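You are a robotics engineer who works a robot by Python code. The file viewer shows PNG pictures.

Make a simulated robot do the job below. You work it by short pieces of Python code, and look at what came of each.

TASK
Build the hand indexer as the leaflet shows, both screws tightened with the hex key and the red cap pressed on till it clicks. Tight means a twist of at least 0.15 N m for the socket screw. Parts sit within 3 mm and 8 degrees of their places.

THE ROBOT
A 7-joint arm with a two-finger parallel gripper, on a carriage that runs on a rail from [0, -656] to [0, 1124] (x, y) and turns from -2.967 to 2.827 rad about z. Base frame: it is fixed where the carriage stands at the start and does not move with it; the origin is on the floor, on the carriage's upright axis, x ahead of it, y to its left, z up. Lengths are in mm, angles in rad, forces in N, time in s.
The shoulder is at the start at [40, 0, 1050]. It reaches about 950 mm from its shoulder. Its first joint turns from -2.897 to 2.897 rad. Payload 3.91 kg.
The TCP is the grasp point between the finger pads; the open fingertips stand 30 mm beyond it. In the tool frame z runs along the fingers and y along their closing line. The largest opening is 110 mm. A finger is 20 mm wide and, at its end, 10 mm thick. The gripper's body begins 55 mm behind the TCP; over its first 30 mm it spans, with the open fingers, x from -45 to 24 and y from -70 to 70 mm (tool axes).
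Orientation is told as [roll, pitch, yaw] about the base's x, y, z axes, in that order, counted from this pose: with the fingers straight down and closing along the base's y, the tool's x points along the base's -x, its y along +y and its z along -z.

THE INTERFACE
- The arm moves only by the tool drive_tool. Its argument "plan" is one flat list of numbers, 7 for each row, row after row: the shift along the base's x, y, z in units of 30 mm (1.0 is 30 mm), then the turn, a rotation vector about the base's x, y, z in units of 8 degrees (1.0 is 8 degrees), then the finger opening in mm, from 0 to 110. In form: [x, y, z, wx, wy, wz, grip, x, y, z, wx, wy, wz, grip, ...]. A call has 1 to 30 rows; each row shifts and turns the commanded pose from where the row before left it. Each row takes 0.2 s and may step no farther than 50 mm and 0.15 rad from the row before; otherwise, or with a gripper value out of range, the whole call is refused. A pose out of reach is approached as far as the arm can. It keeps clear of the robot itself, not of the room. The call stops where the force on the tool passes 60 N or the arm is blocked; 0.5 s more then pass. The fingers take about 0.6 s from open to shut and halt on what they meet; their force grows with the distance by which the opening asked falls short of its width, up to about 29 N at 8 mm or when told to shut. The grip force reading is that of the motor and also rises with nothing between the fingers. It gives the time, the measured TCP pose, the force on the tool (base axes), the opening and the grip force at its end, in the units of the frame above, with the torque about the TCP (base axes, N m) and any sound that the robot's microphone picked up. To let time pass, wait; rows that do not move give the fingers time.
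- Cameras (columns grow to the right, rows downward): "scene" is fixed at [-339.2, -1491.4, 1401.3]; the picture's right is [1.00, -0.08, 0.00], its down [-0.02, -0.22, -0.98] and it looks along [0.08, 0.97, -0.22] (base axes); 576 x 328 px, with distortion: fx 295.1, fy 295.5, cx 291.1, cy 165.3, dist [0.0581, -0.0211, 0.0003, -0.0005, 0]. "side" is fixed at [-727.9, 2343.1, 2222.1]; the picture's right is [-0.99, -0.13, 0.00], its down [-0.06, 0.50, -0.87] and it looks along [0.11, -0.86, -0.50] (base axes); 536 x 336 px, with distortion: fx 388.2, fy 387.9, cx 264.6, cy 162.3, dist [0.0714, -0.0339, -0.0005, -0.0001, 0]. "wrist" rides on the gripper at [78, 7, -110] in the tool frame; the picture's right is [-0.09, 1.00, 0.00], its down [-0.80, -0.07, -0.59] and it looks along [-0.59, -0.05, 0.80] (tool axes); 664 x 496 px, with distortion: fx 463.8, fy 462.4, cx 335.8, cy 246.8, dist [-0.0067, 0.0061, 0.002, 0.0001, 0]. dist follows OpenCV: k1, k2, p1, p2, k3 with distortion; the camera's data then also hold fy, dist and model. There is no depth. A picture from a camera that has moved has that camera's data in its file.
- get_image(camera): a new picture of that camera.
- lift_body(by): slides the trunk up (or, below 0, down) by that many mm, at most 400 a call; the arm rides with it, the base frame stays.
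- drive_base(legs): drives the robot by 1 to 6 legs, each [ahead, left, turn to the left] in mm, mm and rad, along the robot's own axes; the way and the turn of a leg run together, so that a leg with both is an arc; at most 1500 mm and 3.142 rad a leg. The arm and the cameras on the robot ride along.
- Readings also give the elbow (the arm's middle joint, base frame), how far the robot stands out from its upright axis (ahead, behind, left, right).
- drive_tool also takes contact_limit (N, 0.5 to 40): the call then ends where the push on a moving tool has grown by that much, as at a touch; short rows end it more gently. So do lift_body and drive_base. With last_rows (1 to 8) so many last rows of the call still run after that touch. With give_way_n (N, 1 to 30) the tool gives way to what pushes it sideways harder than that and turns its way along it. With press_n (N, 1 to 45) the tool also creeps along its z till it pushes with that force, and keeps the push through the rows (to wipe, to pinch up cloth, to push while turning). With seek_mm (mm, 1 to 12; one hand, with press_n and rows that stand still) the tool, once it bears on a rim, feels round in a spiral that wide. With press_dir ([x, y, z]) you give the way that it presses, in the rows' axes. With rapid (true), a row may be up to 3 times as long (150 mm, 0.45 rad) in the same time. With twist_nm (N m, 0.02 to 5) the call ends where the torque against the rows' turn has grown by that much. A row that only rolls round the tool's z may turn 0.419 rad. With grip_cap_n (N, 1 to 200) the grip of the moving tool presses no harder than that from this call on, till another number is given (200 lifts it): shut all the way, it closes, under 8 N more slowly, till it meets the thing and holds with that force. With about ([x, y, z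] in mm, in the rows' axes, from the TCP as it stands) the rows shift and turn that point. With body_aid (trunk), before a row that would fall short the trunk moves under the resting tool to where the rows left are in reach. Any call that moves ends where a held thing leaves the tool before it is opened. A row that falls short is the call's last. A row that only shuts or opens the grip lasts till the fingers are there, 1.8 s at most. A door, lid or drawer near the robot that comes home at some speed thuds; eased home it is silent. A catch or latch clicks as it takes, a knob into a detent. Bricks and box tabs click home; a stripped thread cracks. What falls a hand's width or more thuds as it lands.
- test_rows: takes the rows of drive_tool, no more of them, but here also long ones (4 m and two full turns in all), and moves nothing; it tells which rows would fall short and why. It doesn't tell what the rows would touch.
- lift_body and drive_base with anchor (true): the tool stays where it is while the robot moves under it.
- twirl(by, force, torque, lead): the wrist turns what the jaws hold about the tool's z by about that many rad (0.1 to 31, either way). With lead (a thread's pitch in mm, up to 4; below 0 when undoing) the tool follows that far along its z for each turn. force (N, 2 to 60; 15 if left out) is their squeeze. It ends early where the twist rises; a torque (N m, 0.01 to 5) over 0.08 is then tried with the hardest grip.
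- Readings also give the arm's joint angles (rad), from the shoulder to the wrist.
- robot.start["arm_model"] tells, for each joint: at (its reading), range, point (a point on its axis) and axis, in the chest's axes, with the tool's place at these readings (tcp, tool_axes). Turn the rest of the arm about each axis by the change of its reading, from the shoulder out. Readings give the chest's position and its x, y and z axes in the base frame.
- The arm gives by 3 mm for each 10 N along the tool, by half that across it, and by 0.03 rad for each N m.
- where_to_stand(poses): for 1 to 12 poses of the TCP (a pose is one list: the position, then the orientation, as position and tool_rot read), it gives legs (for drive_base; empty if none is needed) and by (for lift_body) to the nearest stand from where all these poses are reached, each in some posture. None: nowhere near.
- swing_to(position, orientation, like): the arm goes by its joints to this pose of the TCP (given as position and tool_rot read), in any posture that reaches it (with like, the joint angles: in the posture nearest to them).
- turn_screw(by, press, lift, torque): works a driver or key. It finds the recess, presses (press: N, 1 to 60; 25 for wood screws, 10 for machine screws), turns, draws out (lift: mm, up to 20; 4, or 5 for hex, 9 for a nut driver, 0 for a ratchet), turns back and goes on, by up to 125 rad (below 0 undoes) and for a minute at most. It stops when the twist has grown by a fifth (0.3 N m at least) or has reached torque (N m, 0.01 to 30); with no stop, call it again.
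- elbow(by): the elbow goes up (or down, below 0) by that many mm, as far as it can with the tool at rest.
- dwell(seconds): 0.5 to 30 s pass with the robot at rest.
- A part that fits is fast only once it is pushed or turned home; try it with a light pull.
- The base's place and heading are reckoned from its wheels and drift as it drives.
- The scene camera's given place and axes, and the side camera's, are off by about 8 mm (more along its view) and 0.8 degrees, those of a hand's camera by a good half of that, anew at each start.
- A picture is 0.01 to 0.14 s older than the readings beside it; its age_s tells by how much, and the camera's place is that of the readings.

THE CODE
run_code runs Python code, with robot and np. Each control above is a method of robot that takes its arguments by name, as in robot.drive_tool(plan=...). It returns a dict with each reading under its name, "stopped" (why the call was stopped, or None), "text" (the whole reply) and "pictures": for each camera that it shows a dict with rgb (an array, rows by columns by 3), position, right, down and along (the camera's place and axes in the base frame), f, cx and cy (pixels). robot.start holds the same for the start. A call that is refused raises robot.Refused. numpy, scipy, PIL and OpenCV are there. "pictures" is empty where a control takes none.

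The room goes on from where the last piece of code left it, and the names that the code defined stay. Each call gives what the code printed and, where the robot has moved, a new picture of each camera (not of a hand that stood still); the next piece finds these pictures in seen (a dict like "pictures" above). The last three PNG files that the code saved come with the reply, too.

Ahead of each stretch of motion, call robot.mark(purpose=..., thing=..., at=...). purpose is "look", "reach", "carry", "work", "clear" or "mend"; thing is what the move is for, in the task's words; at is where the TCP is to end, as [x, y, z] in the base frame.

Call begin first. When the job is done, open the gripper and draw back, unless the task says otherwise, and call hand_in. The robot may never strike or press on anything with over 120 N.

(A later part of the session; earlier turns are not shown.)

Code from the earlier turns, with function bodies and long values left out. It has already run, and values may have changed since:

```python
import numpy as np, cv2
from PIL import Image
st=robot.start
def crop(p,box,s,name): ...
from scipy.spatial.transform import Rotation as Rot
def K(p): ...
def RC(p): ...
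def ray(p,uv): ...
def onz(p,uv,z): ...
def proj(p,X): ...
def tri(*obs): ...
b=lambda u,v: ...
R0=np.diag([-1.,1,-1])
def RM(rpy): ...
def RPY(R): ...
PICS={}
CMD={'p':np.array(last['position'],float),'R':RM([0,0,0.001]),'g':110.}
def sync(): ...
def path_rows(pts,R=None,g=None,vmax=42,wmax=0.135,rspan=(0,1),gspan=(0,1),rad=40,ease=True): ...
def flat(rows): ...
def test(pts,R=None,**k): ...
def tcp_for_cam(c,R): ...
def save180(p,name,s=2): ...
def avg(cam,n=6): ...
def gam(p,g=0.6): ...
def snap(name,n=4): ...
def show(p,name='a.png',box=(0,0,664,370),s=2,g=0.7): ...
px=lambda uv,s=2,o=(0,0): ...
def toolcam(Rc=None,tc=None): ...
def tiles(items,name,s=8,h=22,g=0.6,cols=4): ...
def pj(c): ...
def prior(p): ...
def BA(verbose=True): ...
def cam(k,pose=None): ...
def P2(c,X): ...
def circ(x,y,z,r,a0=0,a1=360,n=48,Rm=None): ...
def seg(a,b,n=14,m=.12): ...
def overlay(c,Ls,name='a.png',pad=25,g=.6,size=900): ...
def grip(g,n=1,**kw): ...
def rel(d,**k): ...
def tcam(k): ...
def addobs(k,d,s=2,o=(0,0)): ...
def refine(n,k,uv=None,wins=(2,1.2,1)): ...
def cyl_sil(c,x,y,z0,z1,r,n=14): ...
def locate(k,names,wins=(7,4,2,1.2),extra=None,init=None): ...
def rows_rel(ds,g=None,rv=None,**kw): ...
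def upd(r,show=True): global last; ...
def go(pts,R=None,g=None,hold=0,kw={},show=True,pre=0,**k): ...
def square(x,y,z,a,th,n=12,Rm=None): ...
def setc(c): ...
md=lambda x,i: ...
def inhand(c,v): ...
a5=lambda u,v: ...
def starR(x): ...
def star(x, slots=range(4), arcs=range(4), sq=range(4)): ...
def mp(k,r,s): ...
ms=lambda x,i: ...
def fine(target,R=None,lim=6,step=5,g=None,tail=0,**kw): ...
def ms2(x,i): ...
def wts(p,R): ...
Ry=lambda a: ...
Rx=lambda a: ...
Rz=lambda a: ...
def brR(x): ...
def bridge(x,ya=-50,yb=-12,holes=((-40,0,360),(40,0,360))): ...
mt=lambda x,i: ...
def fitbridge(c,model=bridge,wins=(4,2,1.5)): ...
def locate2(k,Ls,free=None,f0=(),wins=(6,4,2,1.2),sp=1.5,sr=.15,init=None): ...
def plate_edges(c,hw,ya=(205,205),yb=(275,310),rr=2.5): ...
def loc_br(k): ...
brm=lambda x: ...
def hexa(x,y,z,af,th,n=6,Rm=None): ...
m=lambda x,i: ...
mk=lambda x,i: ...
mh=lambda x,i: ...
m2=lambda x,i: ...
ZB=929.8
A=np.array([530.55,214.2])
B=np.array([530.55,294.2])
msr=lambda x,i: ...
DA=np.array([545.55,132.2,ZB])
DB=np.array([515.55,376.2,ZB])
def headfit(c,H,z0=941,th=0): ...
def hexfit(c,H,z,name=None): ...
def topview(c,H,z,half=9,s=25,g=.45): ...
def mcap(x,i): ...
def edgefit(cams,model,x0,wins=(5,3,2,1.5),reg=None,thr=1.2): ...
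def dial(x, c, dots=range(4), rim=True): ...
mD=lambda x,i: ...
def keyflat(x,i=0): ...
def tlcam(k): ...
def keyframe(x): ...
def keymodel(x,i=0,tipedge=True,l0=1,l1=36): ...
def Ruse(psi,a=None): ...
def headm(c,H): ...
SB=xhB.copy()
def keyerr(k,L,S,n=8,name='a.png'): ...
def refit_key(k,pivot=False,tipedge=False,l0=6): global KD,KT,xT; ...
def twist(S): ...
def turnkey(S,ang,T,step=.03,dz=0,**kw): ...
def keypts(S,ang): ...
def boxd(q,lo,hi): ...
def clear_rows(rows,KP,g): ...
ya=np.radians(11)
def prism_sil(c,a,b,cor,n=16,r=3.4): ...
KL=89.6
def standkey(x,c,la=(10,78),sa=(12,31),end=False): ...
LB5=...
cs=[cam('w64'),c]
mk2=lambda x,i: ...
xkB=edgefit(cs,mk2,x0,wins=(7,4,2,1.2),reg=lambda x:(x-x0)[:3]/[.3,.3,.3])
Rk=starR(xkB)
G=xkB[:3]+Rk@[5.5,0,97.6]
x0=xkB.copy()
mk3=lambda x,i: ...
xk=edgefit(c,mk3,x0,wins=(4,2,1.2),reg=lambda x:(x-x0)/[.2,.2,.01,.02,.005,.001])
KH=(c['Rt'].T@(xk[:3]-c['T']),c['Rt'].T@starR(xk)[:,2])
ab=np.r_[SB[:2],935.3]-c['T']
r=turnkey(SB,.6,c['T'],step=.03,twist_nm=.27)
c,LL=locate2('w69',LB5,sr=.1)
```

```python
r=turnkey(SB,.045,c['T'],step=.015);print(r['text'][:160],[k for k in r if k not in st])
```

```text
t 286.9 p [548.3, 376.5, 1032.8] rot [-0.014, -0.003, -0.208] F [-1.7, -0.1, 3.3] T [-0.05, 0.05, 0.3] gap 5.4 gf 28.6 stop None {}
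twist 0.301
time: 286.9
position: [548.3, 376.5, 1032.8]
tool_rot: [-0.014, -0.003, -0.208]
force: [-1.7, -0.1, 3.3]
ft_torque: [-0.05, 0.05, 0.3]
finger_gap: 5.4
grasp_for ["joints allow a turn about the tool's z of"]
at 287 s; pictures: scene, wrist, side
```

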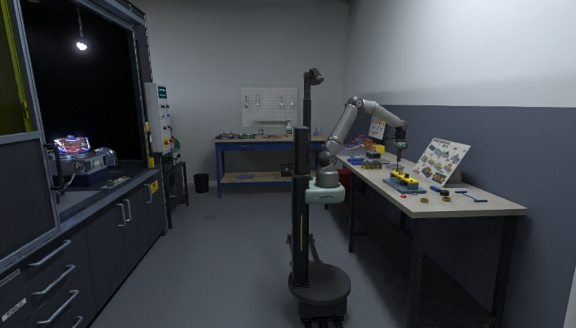

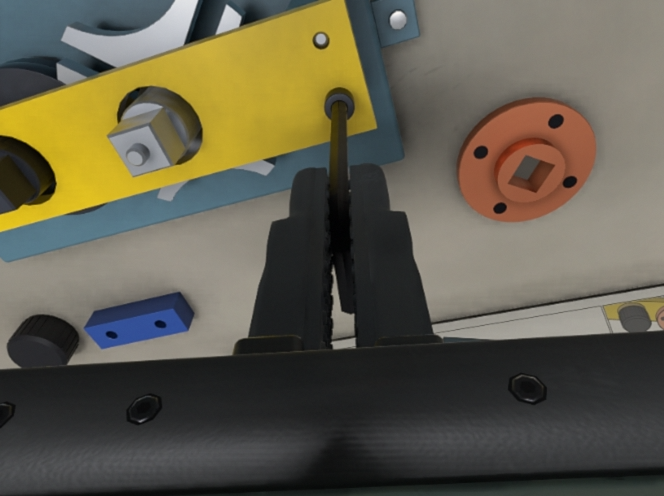

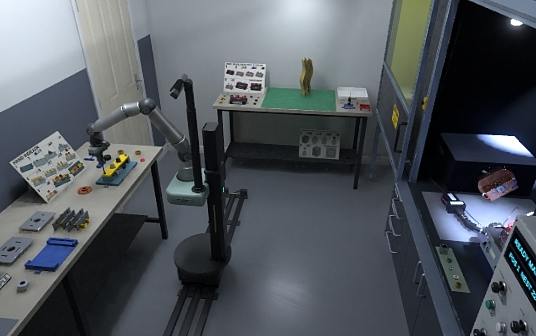

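```python
ab=[float(SB[0]-c['T'][0]),float(SB[1]-c['T'][1]),-40.]
robot.mark(purpose='carry',thing='hex key',at=[523,132,1031])
rows_rel([[0,0,0,0,0,.03]]*2+[[0,0,1.5],[0,0,3],[0,0,5]],about=ab)
snap('w70',4);c,LL=locate2('w70',LB5,sr=.1);setc(c);print(c['T']+c['Rt']@KH[0])
def Rup(yaw):
    R=Rz(yaw)@R0;v=R@KH[1];return Rot.from_rotvec(np.cross(v,[0,0,1])).as_matrix()@R
RA=Rup(-.044);SA=np.array([518.3,132.3,937.7]);TA=SA+[0,0,9]-RA@KH[0]
go([np.r_[CMD['p'][:2],1085],np.r_[TA[:2],1085],TA],RA,rad=[22,22],vmax=32)
snap('w71',12);c=cam('w71');show(c,g=.5)
LA5=[seg([502.55,124,ZB],[502.55,235,ZB],40,0),seg([558.55,150,ZB],[558.55,280,ZB],30,0),seg([504,119.5,ZB],[545,119.5,ZB],20,0),circ(*A,ZB,19.2,150,300,30),circ(*B,ZB,19.2,180,320,20)]
c,LL=locate2('w71',LA5,sr=.1)
```

```text
t 288.4 p [549.1, 374.2, 1042.3] rot [-0.009, 0.001, -0.164] F [-0.3, -0.4, -0.5] T [0.02, 0.04, 0.03] gap 5.6 gf 28.9 stop None {}
fit [ 0.624 -0.229 -1.267  0.006 -0.01   0.066] medres 0.18 n 111 in 106
w70 T [ 549.586  374.444 1041.085] rpy [-0.0086, 0.0014, -0.1641]
[544.377 374.581 944.047]
t 291.1 p [518.9, 133.6, 1044.4] rot [-0.005, -0.008, -0.043] F [0.1, -0.5, 0.9] T [0.0, -0.01, 0.0] gap 5.6 gf 29.0 stop None {}
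fit [ 0.358  0.56  -2.487 -0.02   0.003 -0.003] medres 0.18 n 130 in 129
w71 T [ 519.097  134.228 1041.199] rpy [-0.0055, -0.008, -0.0434]
at 291 s; pictures: scene, wrist, side, a.png
```

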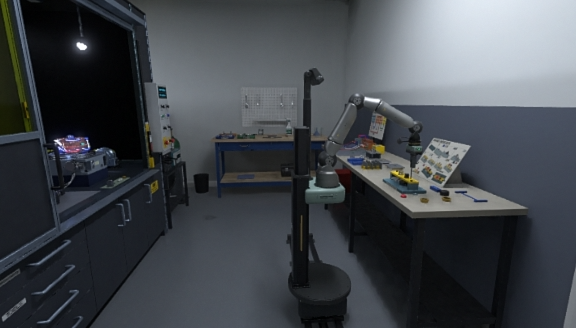

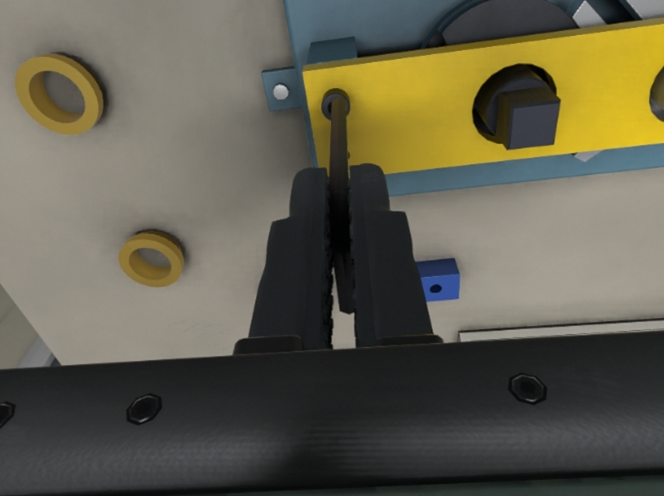

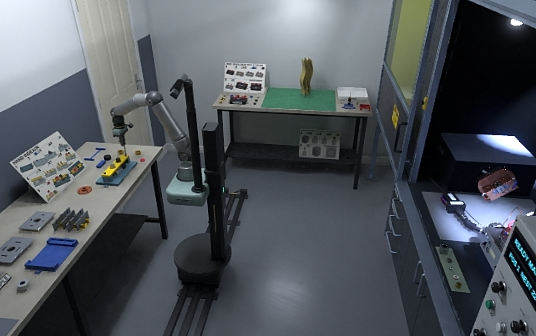

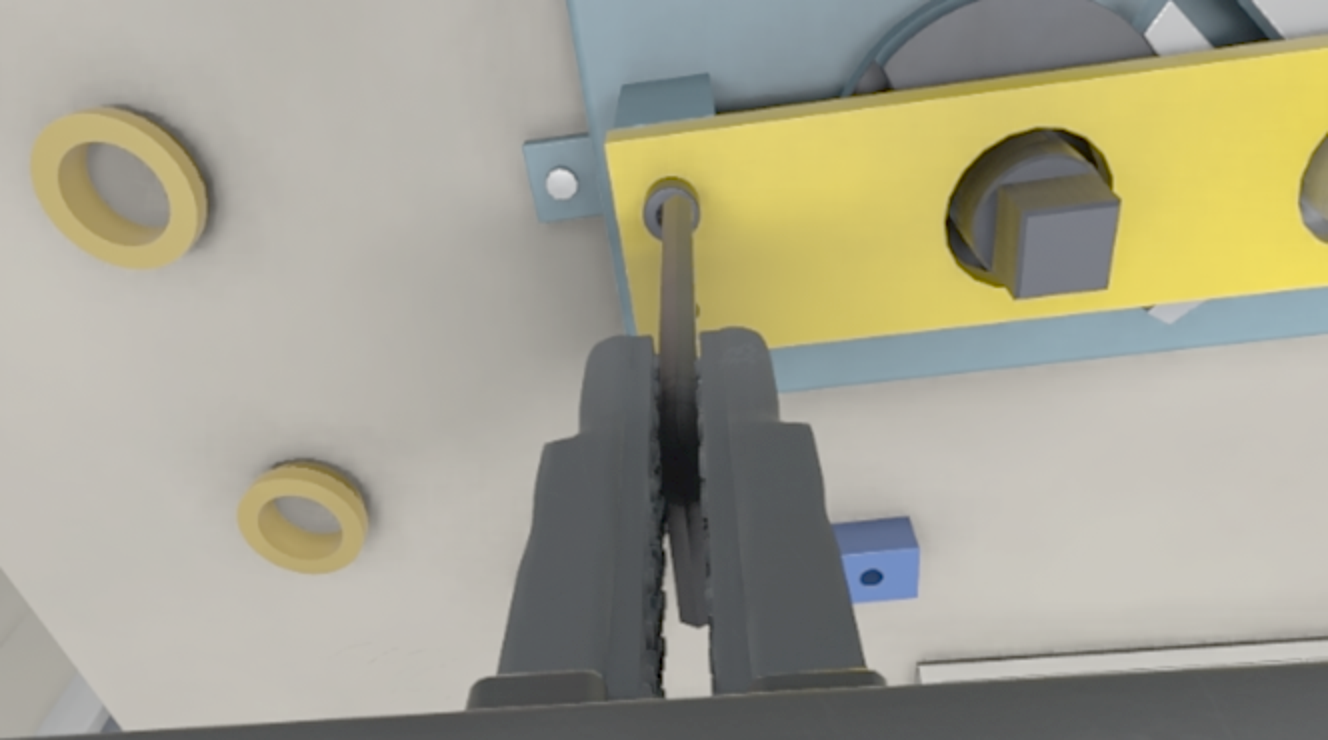

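```python
hm=lambda x,i=0:[circ(x[0],x[1],937.5,6.35,215,310,16),circ(x[0],x[1],ZB,6.5,120,240,20),circ(x[0],x[1],937.5,6.35,65,105,8)]
xa=edgefit(c,hm,SA[:2],wins=(3,2,1.2));SA[:2]=xa
def tipmodel(c,t):
    up=c['Rt']@KH[1];d=-c['Rt'][:,0];s=np.cross(up,d)
    return prism_sil(c,t+8*up,t+55*up,d,20)+[seg(t-3.46*d,t-1.73*d+k*3*s,6,.2) for k in(-1,1)]
t0=c['T']+c['Rt']@KH[0];print(t0)
xt=edgefit(c,lambda x,i:tipmodel(c,np.r_[x,t0[2]]),t0[:2],wins=(2,1.2));overlay(c,hm(xa)+[L[:6] for L in tipmodel(c,np.r_[xt,t0[2]])],'a.png',g=.45,pad=15)
cb=cam('w70');t1=cb['T']+cb['Rt']@KH[0];print(t1);edgefit(cb,lambda x,i:tipmodel(cb,np.r_[x,t1[2]]),t1[:2],wins=(2,1.2))
print('e',SA-t0,'cmd-act',CMD['p']-c['T'])
```

```text
fit [518.166 132.486] medres 0.08 n 42 in 38
[514.835 133.995 944.115]
fit [514.427 134.212] medres 0.09 n 47 in 47
[544.377 374.581 944.047]
fit [544.01  374.871] medres 0.19 n 52 in 49
e [ 3.331 -1.509 -6.415] cmd-act [ 3.438 -1.711  2.587]
at 291 s; pictures: a.png
```

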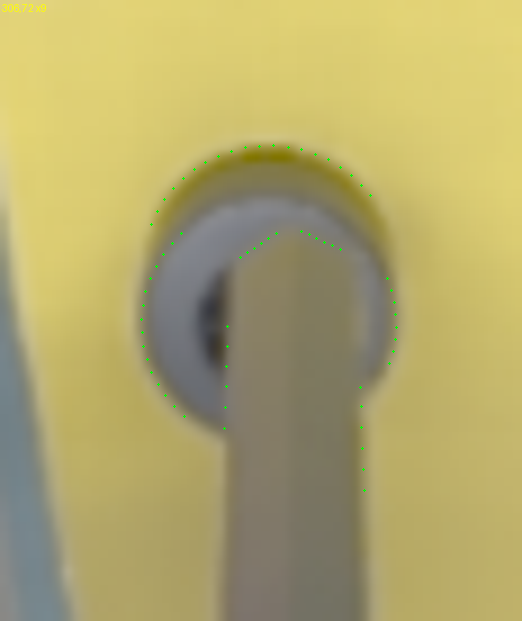

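```python
KH=(c['Rt'].T@(np.r_[xt+[.1,-.03],t0[2]]-c['T']),KH[1])
def kerr(k):
    snap(k,6);c,LL=locate2(k,LA5,sr=.1);setc(c);t=c['T']+c['Rt']@KH[0];print('e',SA-t);overlay(c,hm(SA)+[L[:6] for L in tipmodel(c,t)],'a.png',g=.45,pad=15);return c,SA-t
e=SA-(c['T']+c['Rt']@KH[0])
robot.mark(purpose='work',thing='hex key in the right screw',at=[522.6,132.4,1030])
rows_rel([[e[0]*.4,e[1]*.4,-1.8]]*2,contact_limit=4);c,e=kerr('w72')
rows_rel([[e[0]/2,e[1]/2,(e[2]+1.3)/2]]*2,contact_limit=4);c,e=kerr('w73')
if np.linalg.norm(e[:2])<.7:
    rows_rel([[e[0],e[1],0]]+[[0,0,-.8]]*10,contact_limit=5);c,e=kerr('w74')
```

```text
t 292.0 p [522.4, 132.9, 1040.0] rot [-0.006, -0.006, -0.045] F [0.0, -0.3, -0.2] T [0.02, 0.01, 0.0] gap 5.6 gf 29.2 stop None {}
fit [-0.33   0.173 -1.351 -0.01  -0.009  0.051] medres 0.17 n 127 in 127
w72 T [ 522.295  133.787 1038.039] rpy [-0.0058, -0.0065, -0.0441]
e [ 0.583 -1.235 -3.262]
t 292.8 p [522.8, 133.1, 1039.1] rot [-0.006, -0.006, -0.045] F [-0.4, -0.5, -0.6] T [0.0, 0.01, -0.03] gap 5.6 gf 28.4 stop None {}
fit [ 0.734  0.149 -1.923 -0.022 -0.01   0.057] medres 0.19 n 124 in 122
w73 T [ 523.214  132.831 1037.043] rpy [-0.0065, -0.0062, -0.0442]
e [-0.3   -0.21  -2.268]
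t 294.9 p [523.3, 130.9, 1036.8] rot [-0.006, -0.006, -0.045] F [-0.4, 0.1, 0.3] T [0.01, -0.01, -0.01] gap 5.6 gf 28.8 stop stopped in row 8: the force on the tool changed by as much as was asked; the commanded pose now lies on the row's line, as far along as the tool got {}
fit [ 0.393  0.605 -1.406 -0.008 -0.008  0.067] medres 0.18 n 120 in 112
w74 T [ 523.538  131.827 1034.793] rpy [-0.0065, -0.0072, -0.044]
e [-0.723  0.799 -0.013]
at 295 s; pictures: scene, wrist, side, a.png
```

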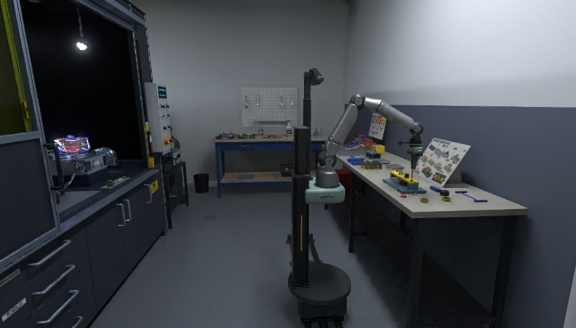

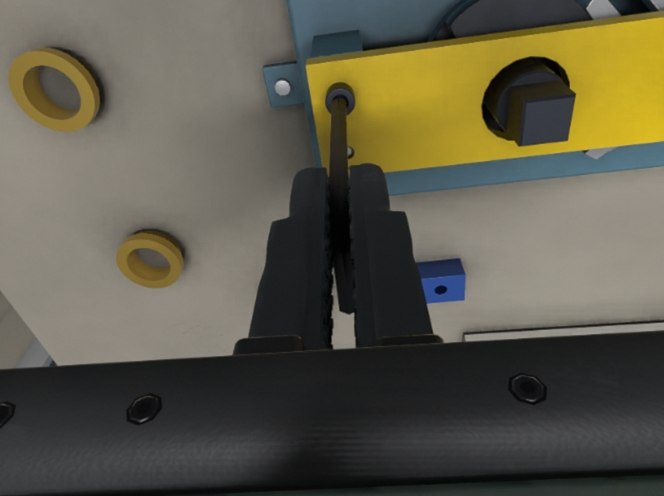

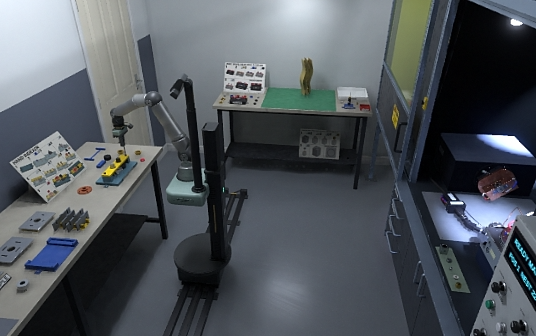

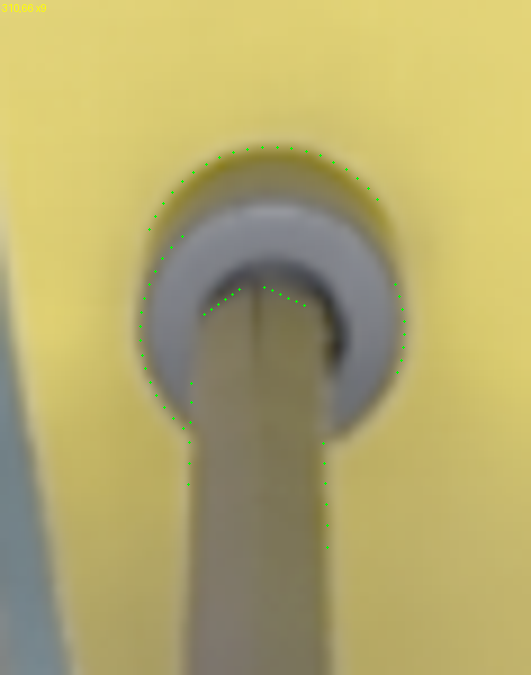

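```python
rows_rel([[e[0]/2,e[1]/2,-.15]]*2+[[0,0,-.3]]*2+[[0,0,-.8]]*8,contact_limit=6);c,e=kerr('w75')
```

```text
t 298.1 p [523.4, 132.5, 1031.2] rot [-0.006, -0.006, -0.045] F [0.6, -0.7, -0.4] T [0.02, 0.02, -0.01] gap 5.6 gf 29.2 stop stopped in row 12: the force on the tool changed by as much as was asked; the commanded pose now lies on the row's line, as far along as the tool got {}
fit [-0.19   0.236 -1.549 -0.01  -0.005  0.042] medres 0.18 n 119 in 113
w75 T [ 523.006  132.395 1029.931] rpy [-0.0067, -0.0063, -0.0442]
e [-0.099  0.246  4.845]
at 298 s; pictures: scene, wrist, side, a.png
```

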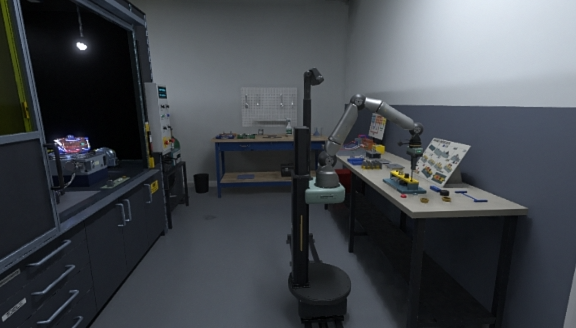

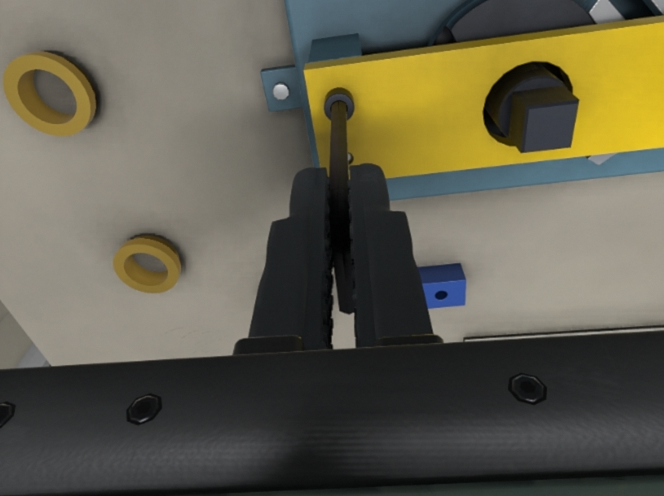

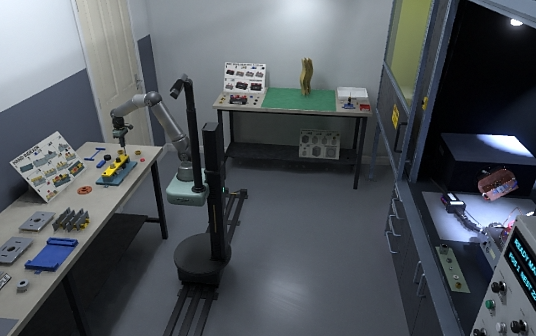

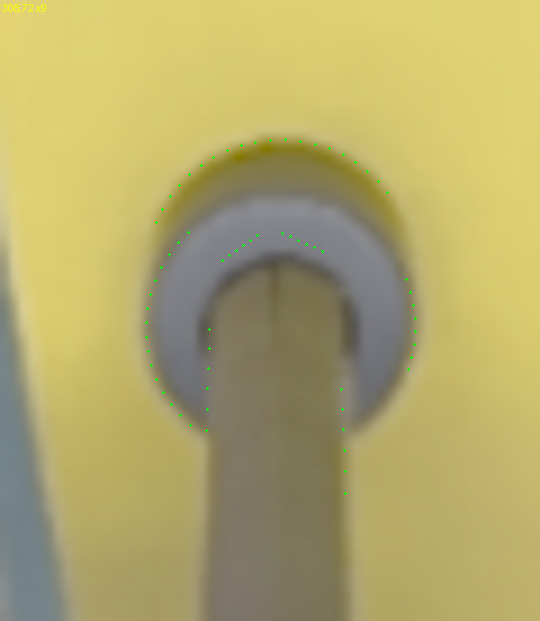

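```python
r=turnkey(SA,.75,c['T'],step=.03,twist_nm=.3);print([k for k in r if k not in st])
snap('w76',6);c,LL=locate2('w76',LA5[:4],sr=.1);print(c['T']+c['Rt']@KH[0],c['Rt']@KH[1]);show(c,g=.5)
```

```text
t 302.2 p [523.1, 130.2, 1031.5] rot [-0.007, -0.009, -0.34] F [0.2, 0.1, 0.8] T [-0.03, 0.03, 0.18] gap 5.8 gf 28.9 stop stopped in row 11: the torque grew by the amount asked; the commanded pose is now the measured one {}
twist 0.181
["joints allow a turn about the tool's z of", 'stopped in row 11']
fit [ 0.112  0.29  -1.377 -0.001 -0.009 -0.047] medres 0.08 n 90 in 89
w76 T [ 522.617  130.925 1029.937] rpy [-0.0071, -0.0082, -0.342]
[518.206 132.066 932.852] [0.001 0.002 1.   ]
at 302 s; pictures: scene, wrist, side, a.png
```

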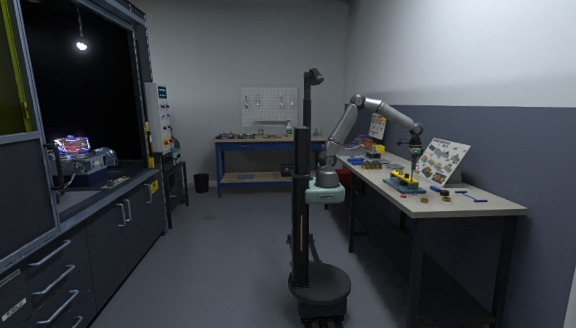

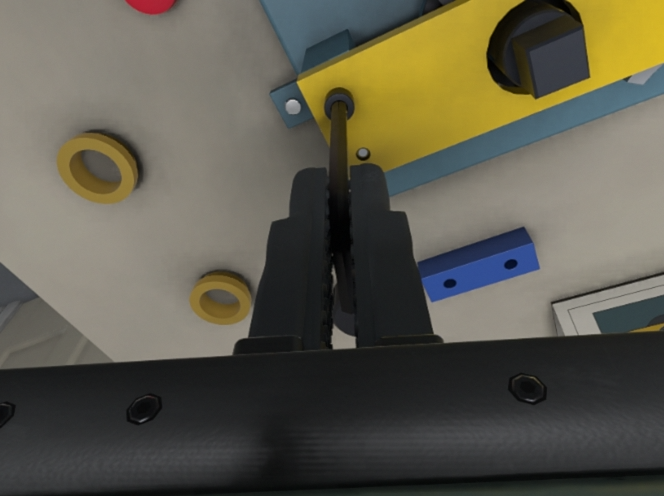

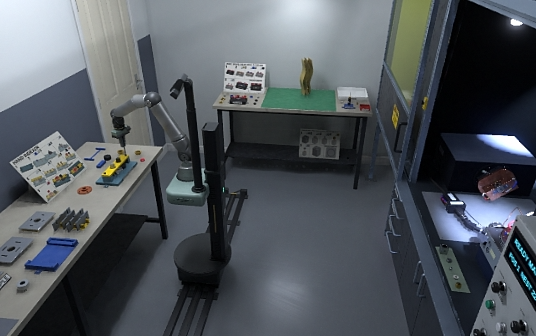

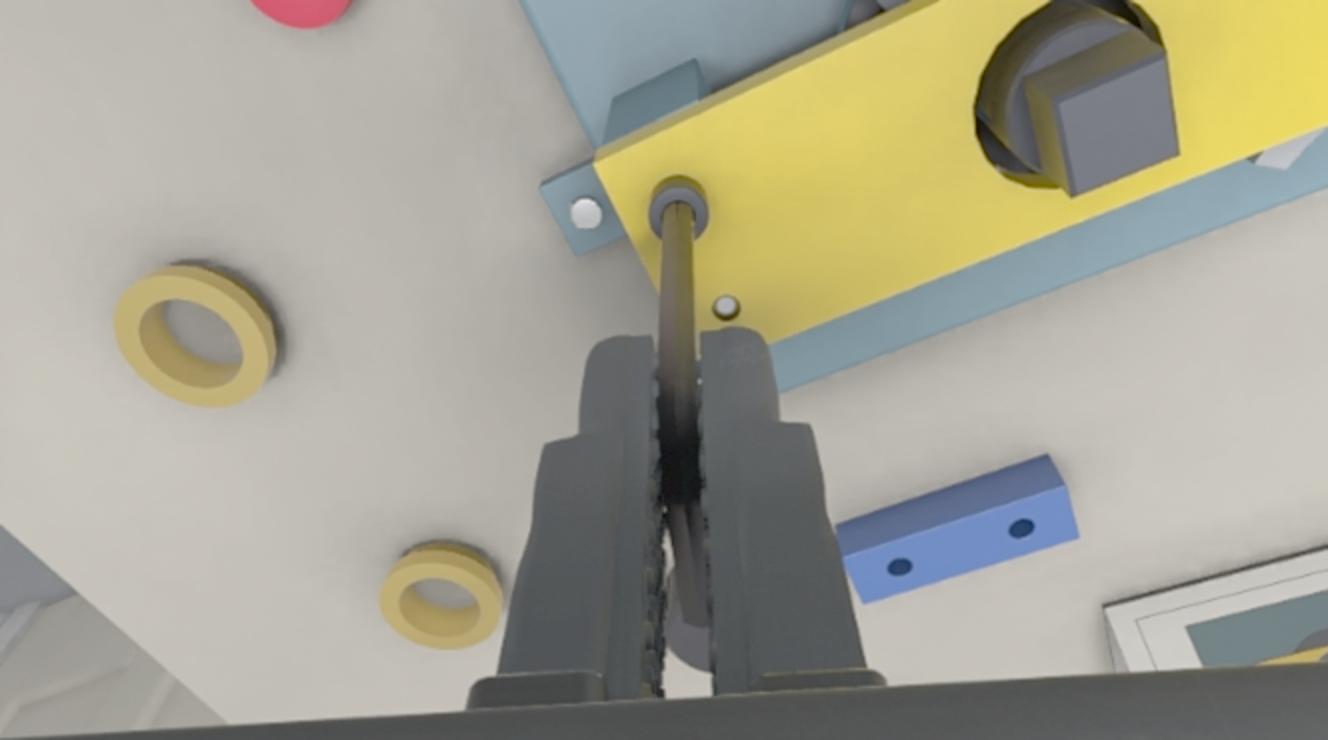

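```python
r=turnkey(SA,.04,c['T'],step=.0133);print([k for k in r if k not in st])
ya=np.radians(-17);d=np.array([np.cos(ya),np.sin(ya),0])
xkA=np.r_[SA[:2]-.2*d[:2],933.3,np.cross([0,0,1],d)[:2]*.083,ya];Rk=starR(xkA)
def keypts2(x):
    R=starR(x);return x[:3]+np.vstack([seg([0,0,0],[0,0,KL],30,0),seg([0,0,KL],[33,0,KL],15,0)])@R.T
def layR(x): return starR(x)@Rz(np.radians(-120))@Ry(-np.pi/4)@R0
PIN=np.array([-9.55,0,30])+4.2*np.array([.7071,0,-.7071])
RL=layR(xkA);GL=xkA[:3]+Rk@[0,0,55]-RL@PIN;print(GL)
out=-RL[:,2].copy();out[2]=0;out/=np.linalg.norm(out);print(out)
CMD['p']=c['T'].copy()
PTH=[CMD['p']+[0,0,52],GL+32*out+[0,0,80],GL+32*out+[0,0,20],GL+12*out+[0,0,6]]
kw_=dict(rspan=(.1,.8),rad=[15,25,15],wmax=.148)
rows,*_=path_rows(PTH,RL,**kw_);print(len(rows),clear_rows(rows,keypts2(xkA),30));test(PTH,RL,**kw_)
```

```text
t 303.1 p [523.1, 129.8, 1031.5] rot [-0.004, -0.008, -0.376] F [-3.0, 2.1, 2.7] T [-0.12, 0.07, 0.35] gap 5.8 gf 29.4 stop None {}
twist 0.352
["joints allow a turn about the tool's z of"]
[ 540.824  147.081 1001.536]
[0.776 0.631 0.   ]
22 [10.4, 10.4, 9.8, 7.6, 8.2, 13.6, 20.4, 25.9, 28.9, 30.8, 33.1, 34.5, 30.6, 24.5, 17.6, 11.0, 6.0, 6.0, 9.3, 10.7, 9.5, 8.2]
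22 every row is in reach
at 303 s; pictures: scene, wrist, side
```

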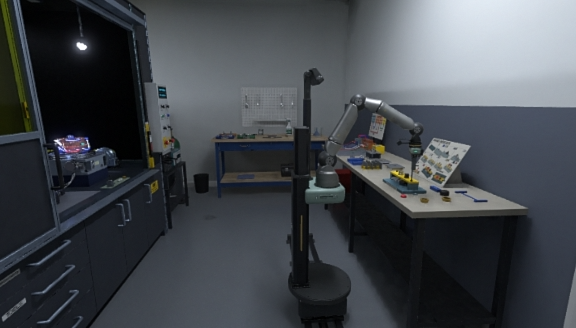

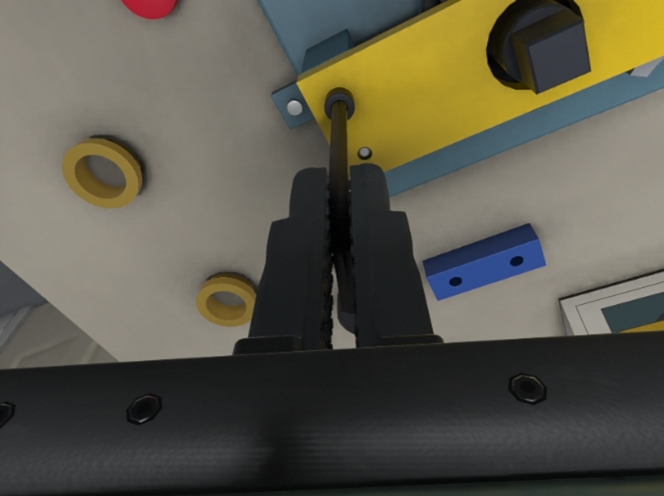

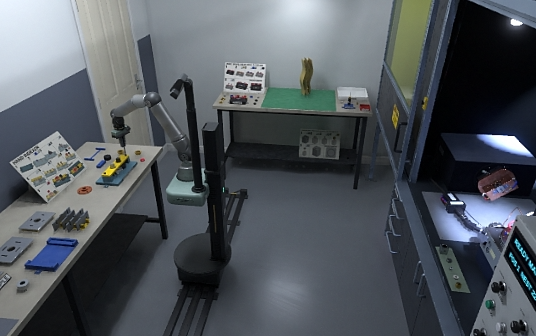

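```python
robot.mark(purpose='reach',thing='hex key, by its shank to lay it back',at=list(GL))
ab=[float(v) for v in np.r_[SA[:2],935.3]-c['T']];rv=np.cross([0,0,1],d)*.06
rows_rel([[0,0,0,0,0,.04]]*2+[[0,0,.15,*(rv/2)]]*2,about=ab)
r=upd(robot.drive_tool(plan=flat([[0]*6+[14],[0]*6+[30]])));CMD['g']=30
snap('w77',8);c,LL=locate2('w77',LA5[:4],sr=.1);setc(c);CMD['R']=c['Rt']
x0=xkA.copy();mk3=lambda x,i:standkey(x,c,end=True)
xkA=edgefit(c,mk3,x0,wins=(7,4,2,1.2),reg=lambda x:(x-x0)[:3]/[.3,.3,.1]);overlay(c,mk3(xkA,0),'b.png')
Rk=starR(xkA);RL=layR(xkA);GL=xkA[:3]+Rk@[0,0,55]-RL@PIN
out=-RL[:,2].copy();out[2]=0;out/=np.linalg.norm(out)
PTH=[CMD['p']+[2,0,52],GL+38*out+[0,0,80],GL+38*out+[0,0,20],GL+12*out+[0,0,6]]
rows,*_=path_rows(PTH,RL,**kw_);cl=clear_rows(rows,keypts2(xkA),30);print(cl)
if min(cl)>5:
    go(PTH,RL,**kw_);snap('w78',8);c=cam('w78');show(c,g=.5)
```

```text
t 304.2 p [527.5, 129.9, 1032.7] rot [-0.007, 0.047, -0.294] F [-1.9, 0.5, -1.1] T [-0.07, -0.05, 0.2] gap 5.6 gf 29.2 stop None {}
t 305.2 p [527.7, 129.8, 1032.8] rot [-0.008, 0.048, -0.301] F [0.5, -0.3, 0.2] T [0.03, 0.02, -0.02] gap 29.8 gf 0.1 stop None {'mean force': [-0.21, 0.31, -0.43]}
fit [-0.616 -0.162 -1.665 -0.007 -0.003  0.052] medres 0.17 n 100 in 92
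w77 T [ 527.608  129.785 1030.027] rpy [-0.0079, 0.0469, -0.2993]
fit [518.093 132.156 933.273   0.031   0.105  -0.228] medres 0.18 n 83 in 75
[11.1, 11.1, 11.0, 9.0, 9.4, 14.3, 21.2, 26.9, 30.1, 31.4, 34.3, 37.5, 36.2, 31.5, 25.5, 19.6, 14.6, 11.7, 11.7, 13.3, 11.4, 9.6, 8.1]
t 310.2 p [551.9, 155.4, 1007.8] rot [-0.145, -0.828, -2.217] F [0.3, 0.2, -0.6] T [-0.01, 0.04, -0.01] gap 29.8 gf 0.1 stop None {}
at 310 s; pictures: scene, wrist, side, b.png, a.png
```

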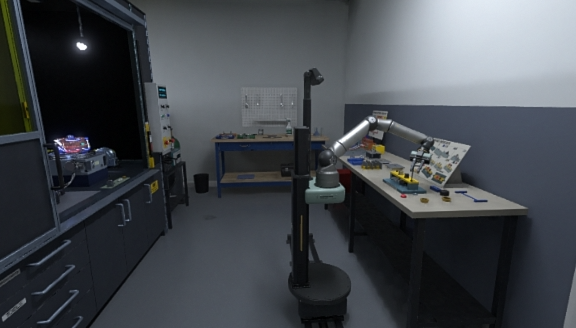

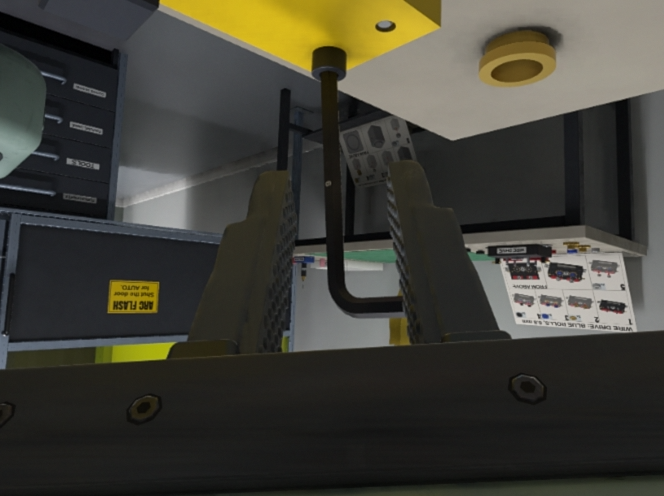

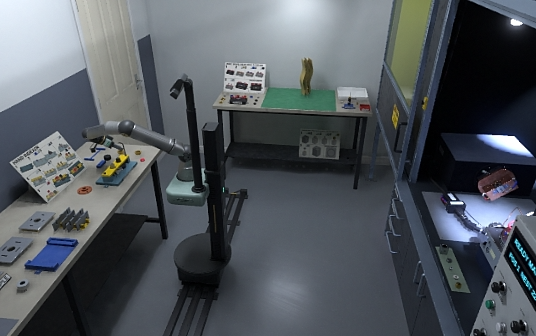

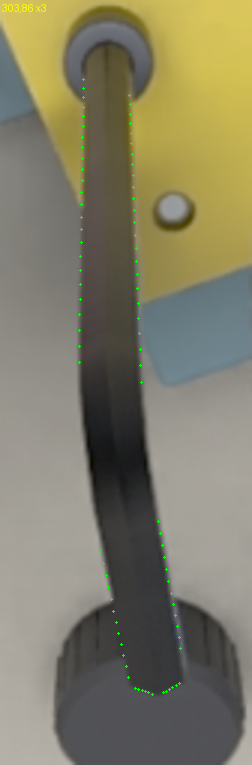

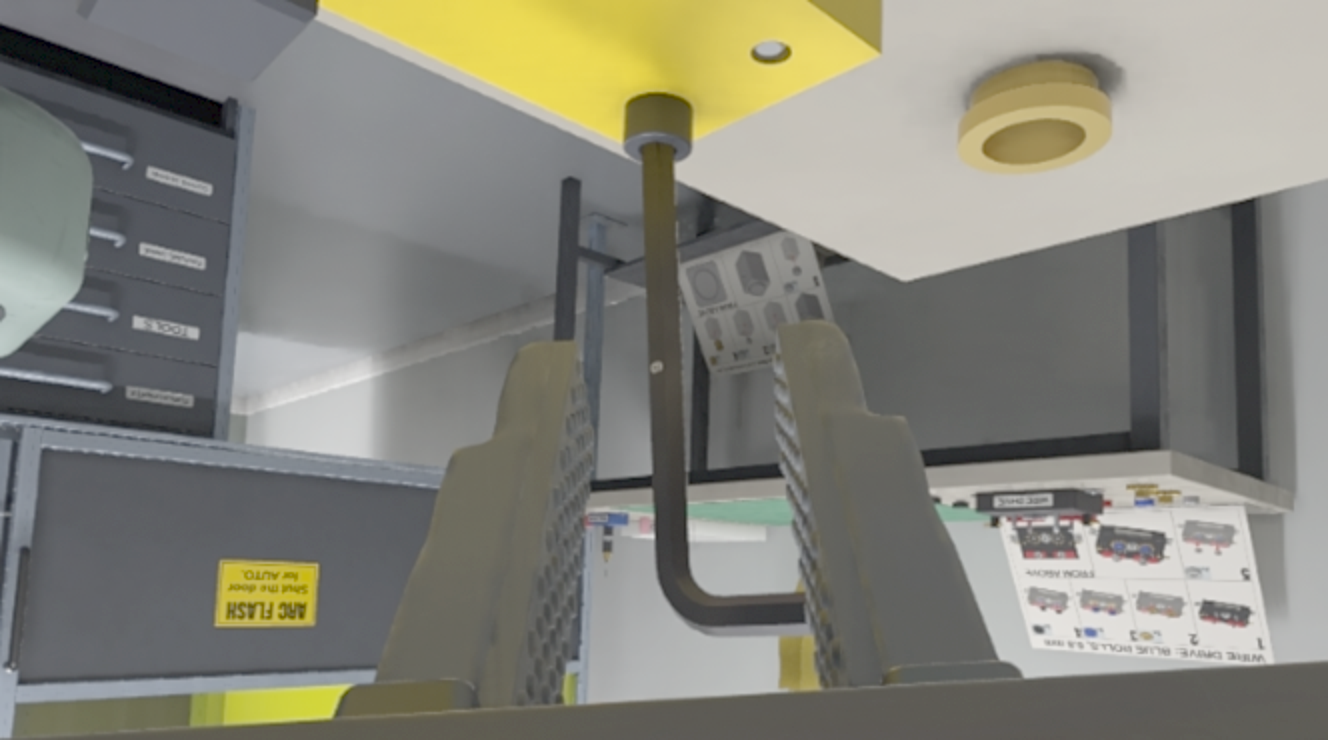

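```python
LA6=[seg([502.55,145,ZB],[502.55,195,ZB],30,0),seg([515,119.5,ZB],[557,119.5,ZB],25,0),seg([558.55,121,ZB],[558.55,138,ZB],12,0),circ(*DA,3.3,n=20),circ(*SA[:2],ZB,6.5,-20,110,14)]
c,LL=locate2('w78',LA6,sr=.1)
cs=[c,cam('w77')];mk2=lambda x,i:standkey(x,cs[0],sa=(12,22)) if i==0 else standkey(x,cs[1],end=True)
x0=xkA.copy();xkA=edgefit(cs,mk2,x0,wins=(8,4,2,1.2),reg=lambda x:(x-x0)[:3]/[.3,.3,.3]);overlay(cs[0],mk2(xkA,0)+LL,'b.png')
Rk=starR(xkA);RL=layR(xkA);GL=xkA[:3]+Rk@[0,0,55]-RL@PIN;print(GL-c['T'],Rot.from_matrix(RL@c['Rt'].T).as_rotvec())
setc(c);CMD['R']=c['Rt']
fine(GL,RL,g=18,lim=3)
snap('w79',8);c,LL=locate2('w79',LA6,sr=.1);show(c,g=.5);print(c['Rt'].T@(xkA[:3]+Rk@[0,0,55]-c['T']),PIN,c['Rt'].T@Rk[:,2])
```

```text
fit [ 1.265  1.118 -1.144  0.025 -0.017  0.007] medres 0.14 n 97 in 92
w78 T [ 552.365  156.244 1006.88 ] rpy [-0.1461, -0.8284, -2.2152]
fit [517.05  132.535 934.234   0.032   0.109  -0.231] medres 0.34 n 127 in 100
[-11.527  -8.591  -4.859] [-0.001  0.004 -0.005]
t 311.4 p [540.7, 146.7, 1002.8] rot [-0.145, -0.828, -2.217] F [0.2, 0.0, -0.9] T [-0.04, -0.02, 0.0] gap 17.4 gf 0.0 stop None {}
fit [ 1.468  1.115 -0.788  0.008 -0.017 -0.046] medres 0.16 n 87 in 84
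w79 T [ 541.079  148.104 1001.841] rpy [-0.146, -0.8275, -2.2158]
[-7.162 -0.033 27.24 ] [-6.58  0.   27.03] [-0.704  0.003 -0.71 ]
at 311 s; pictures: scene, wrist, side, b.png, a.png
```

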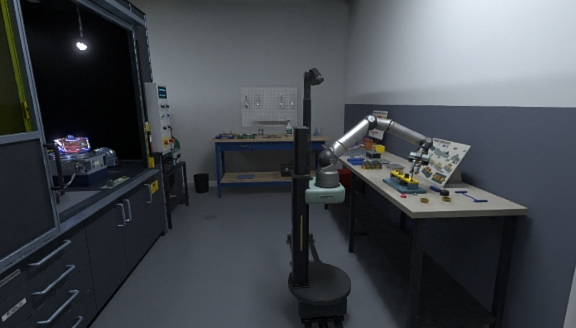

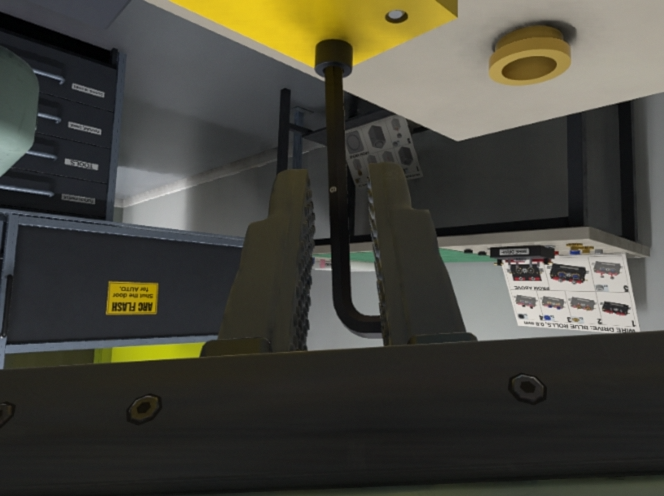

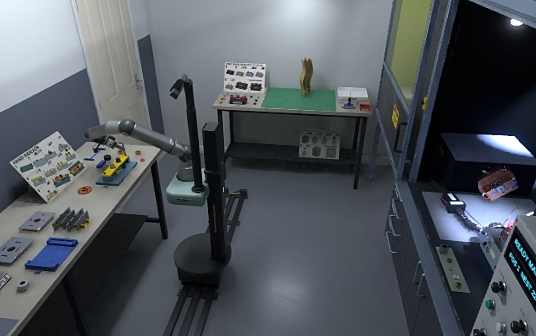

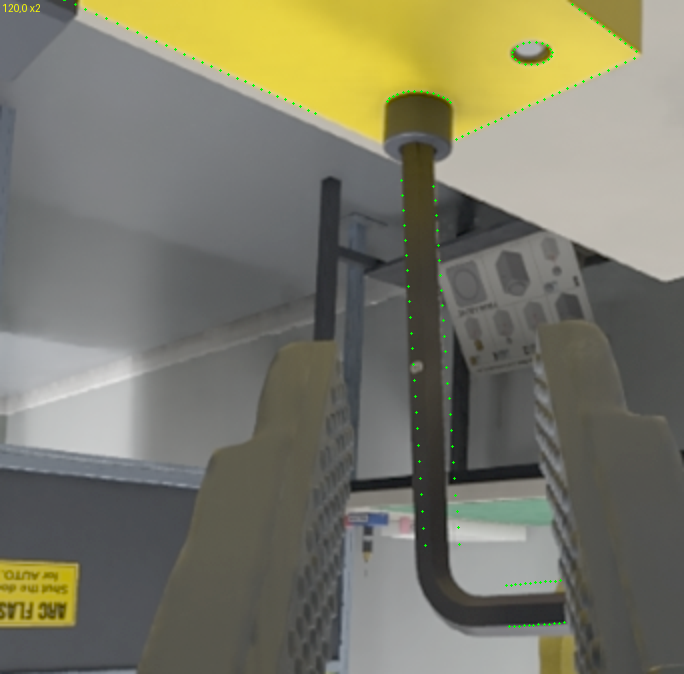

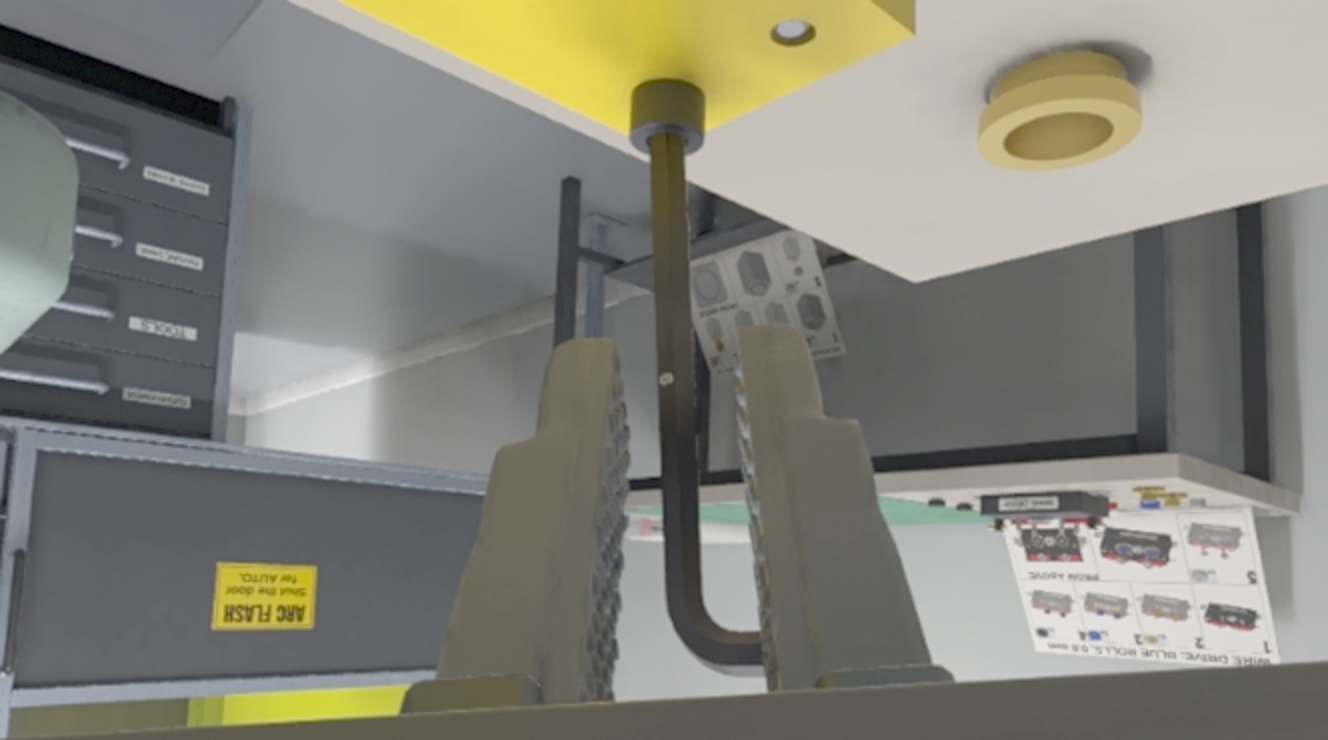

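```python
cs=[cam('w78'),cam('w77'),c];mk2=lambda x,i:standkey(x,cs[i],sa=None) if i!=1 else standkey(x,cs[1])
x0=np.r_[SA[:2]-[.2,0],933.2,.03,.08,-.23];xkA=edgefit(cs,mk2,x0,wins=(4,2,1.2),reg=lambda x:(x-x0)[:3]/[.15,.15,.1]);overlay(c,mk2(xkA,2),'b.png')
Rk=starR(xkA);q=c['Rt'].T@(xkA[:3]+Rk@[0,0,55]-c['T']);dep=(q-[-9.55,0,30])@[.7071,0,-.7071];print(q,dep,c['Rt'].T@Rk[:,2])
```

```text
fit [517.572 132.426 933.2     0.021   0.078  -0.247] medres 0.24 n 165 in 140
[-6.761 -1.153 28.244] 3.214175155079647 [-0.714 -0.027 -0.7  ]
at 311 s; pictures: b.png
```

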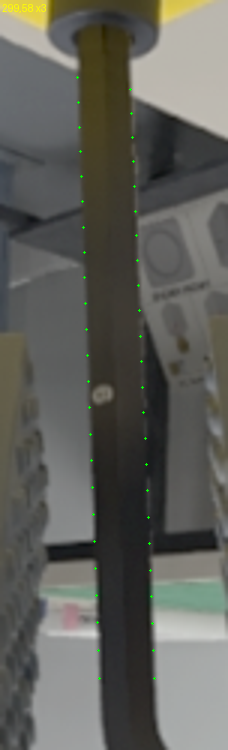

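```python
setc(c);dd=c['Rt']@np.array([-.9,-1.1,.9])
rows_rel([dd/2]*2,contact_limit=4);grip(0)
robot.mark(purpose='carry',thing='hex key, back to its place',at=[667,341,888])
up=Rk[:,2];r=rows_rel([up*2,up*3,up*4,up*4],contact_limit=8)
snap('w80',6);show(cam('w80'),'b.png',g=.5)
if not r['stopped'] and r['finger_gap']>4:
    RK=Rz(np.radians(79.6-180))@Ry(np.pi/4)@R0
    PTH=[CMD['p']+[4,0,45],[667,341,1040],[667,341,900]];kw2=dict(rspan=(.12,.75),rad=[22,55],vmax=30)
    go(PTH,RK,**kw2);snap('w81',6);c=cam('w81');show(c,g=.55)
```

```text
t 312.1 p [538.6, 144.9, 1004.2] rot [-0.145, -0.828, -2.217] F [0.2, -0.6, 0.0] T [0.01, -0.03, 0.01] gap 17.4 gf 0.1 stop None {}
t 312.7 p [539.0, 144.6, 1004.1] rot [-0.142, -0.827, -2.218] F [0.9, -0.9, -0.5] T [-0.06, -0.09, 0.02] gap 5.4 gf 29.3 stop None {'mean force': [0.21, -0.24, 0.11]}
t 313.9 p [538.7, 145.3, 1017.1] rot [-0.145, -0.829, -2.215] F [0.4, 0.0, -0.9] T [0.0, -0.02, -0.02] gap 5.3 gf 28.9 stop None {}
t 318.6 p [666.1, 339.8, 902.4] rot [0.0, 0.781, -1.751] F [-0.1, -0.3, -0.7] T [0.0, -0.01, -0.01] gap 5.3 gf 29.3 stop None {}
at 319 s; pictures: scene, wrist, side, b.png, a.png
```

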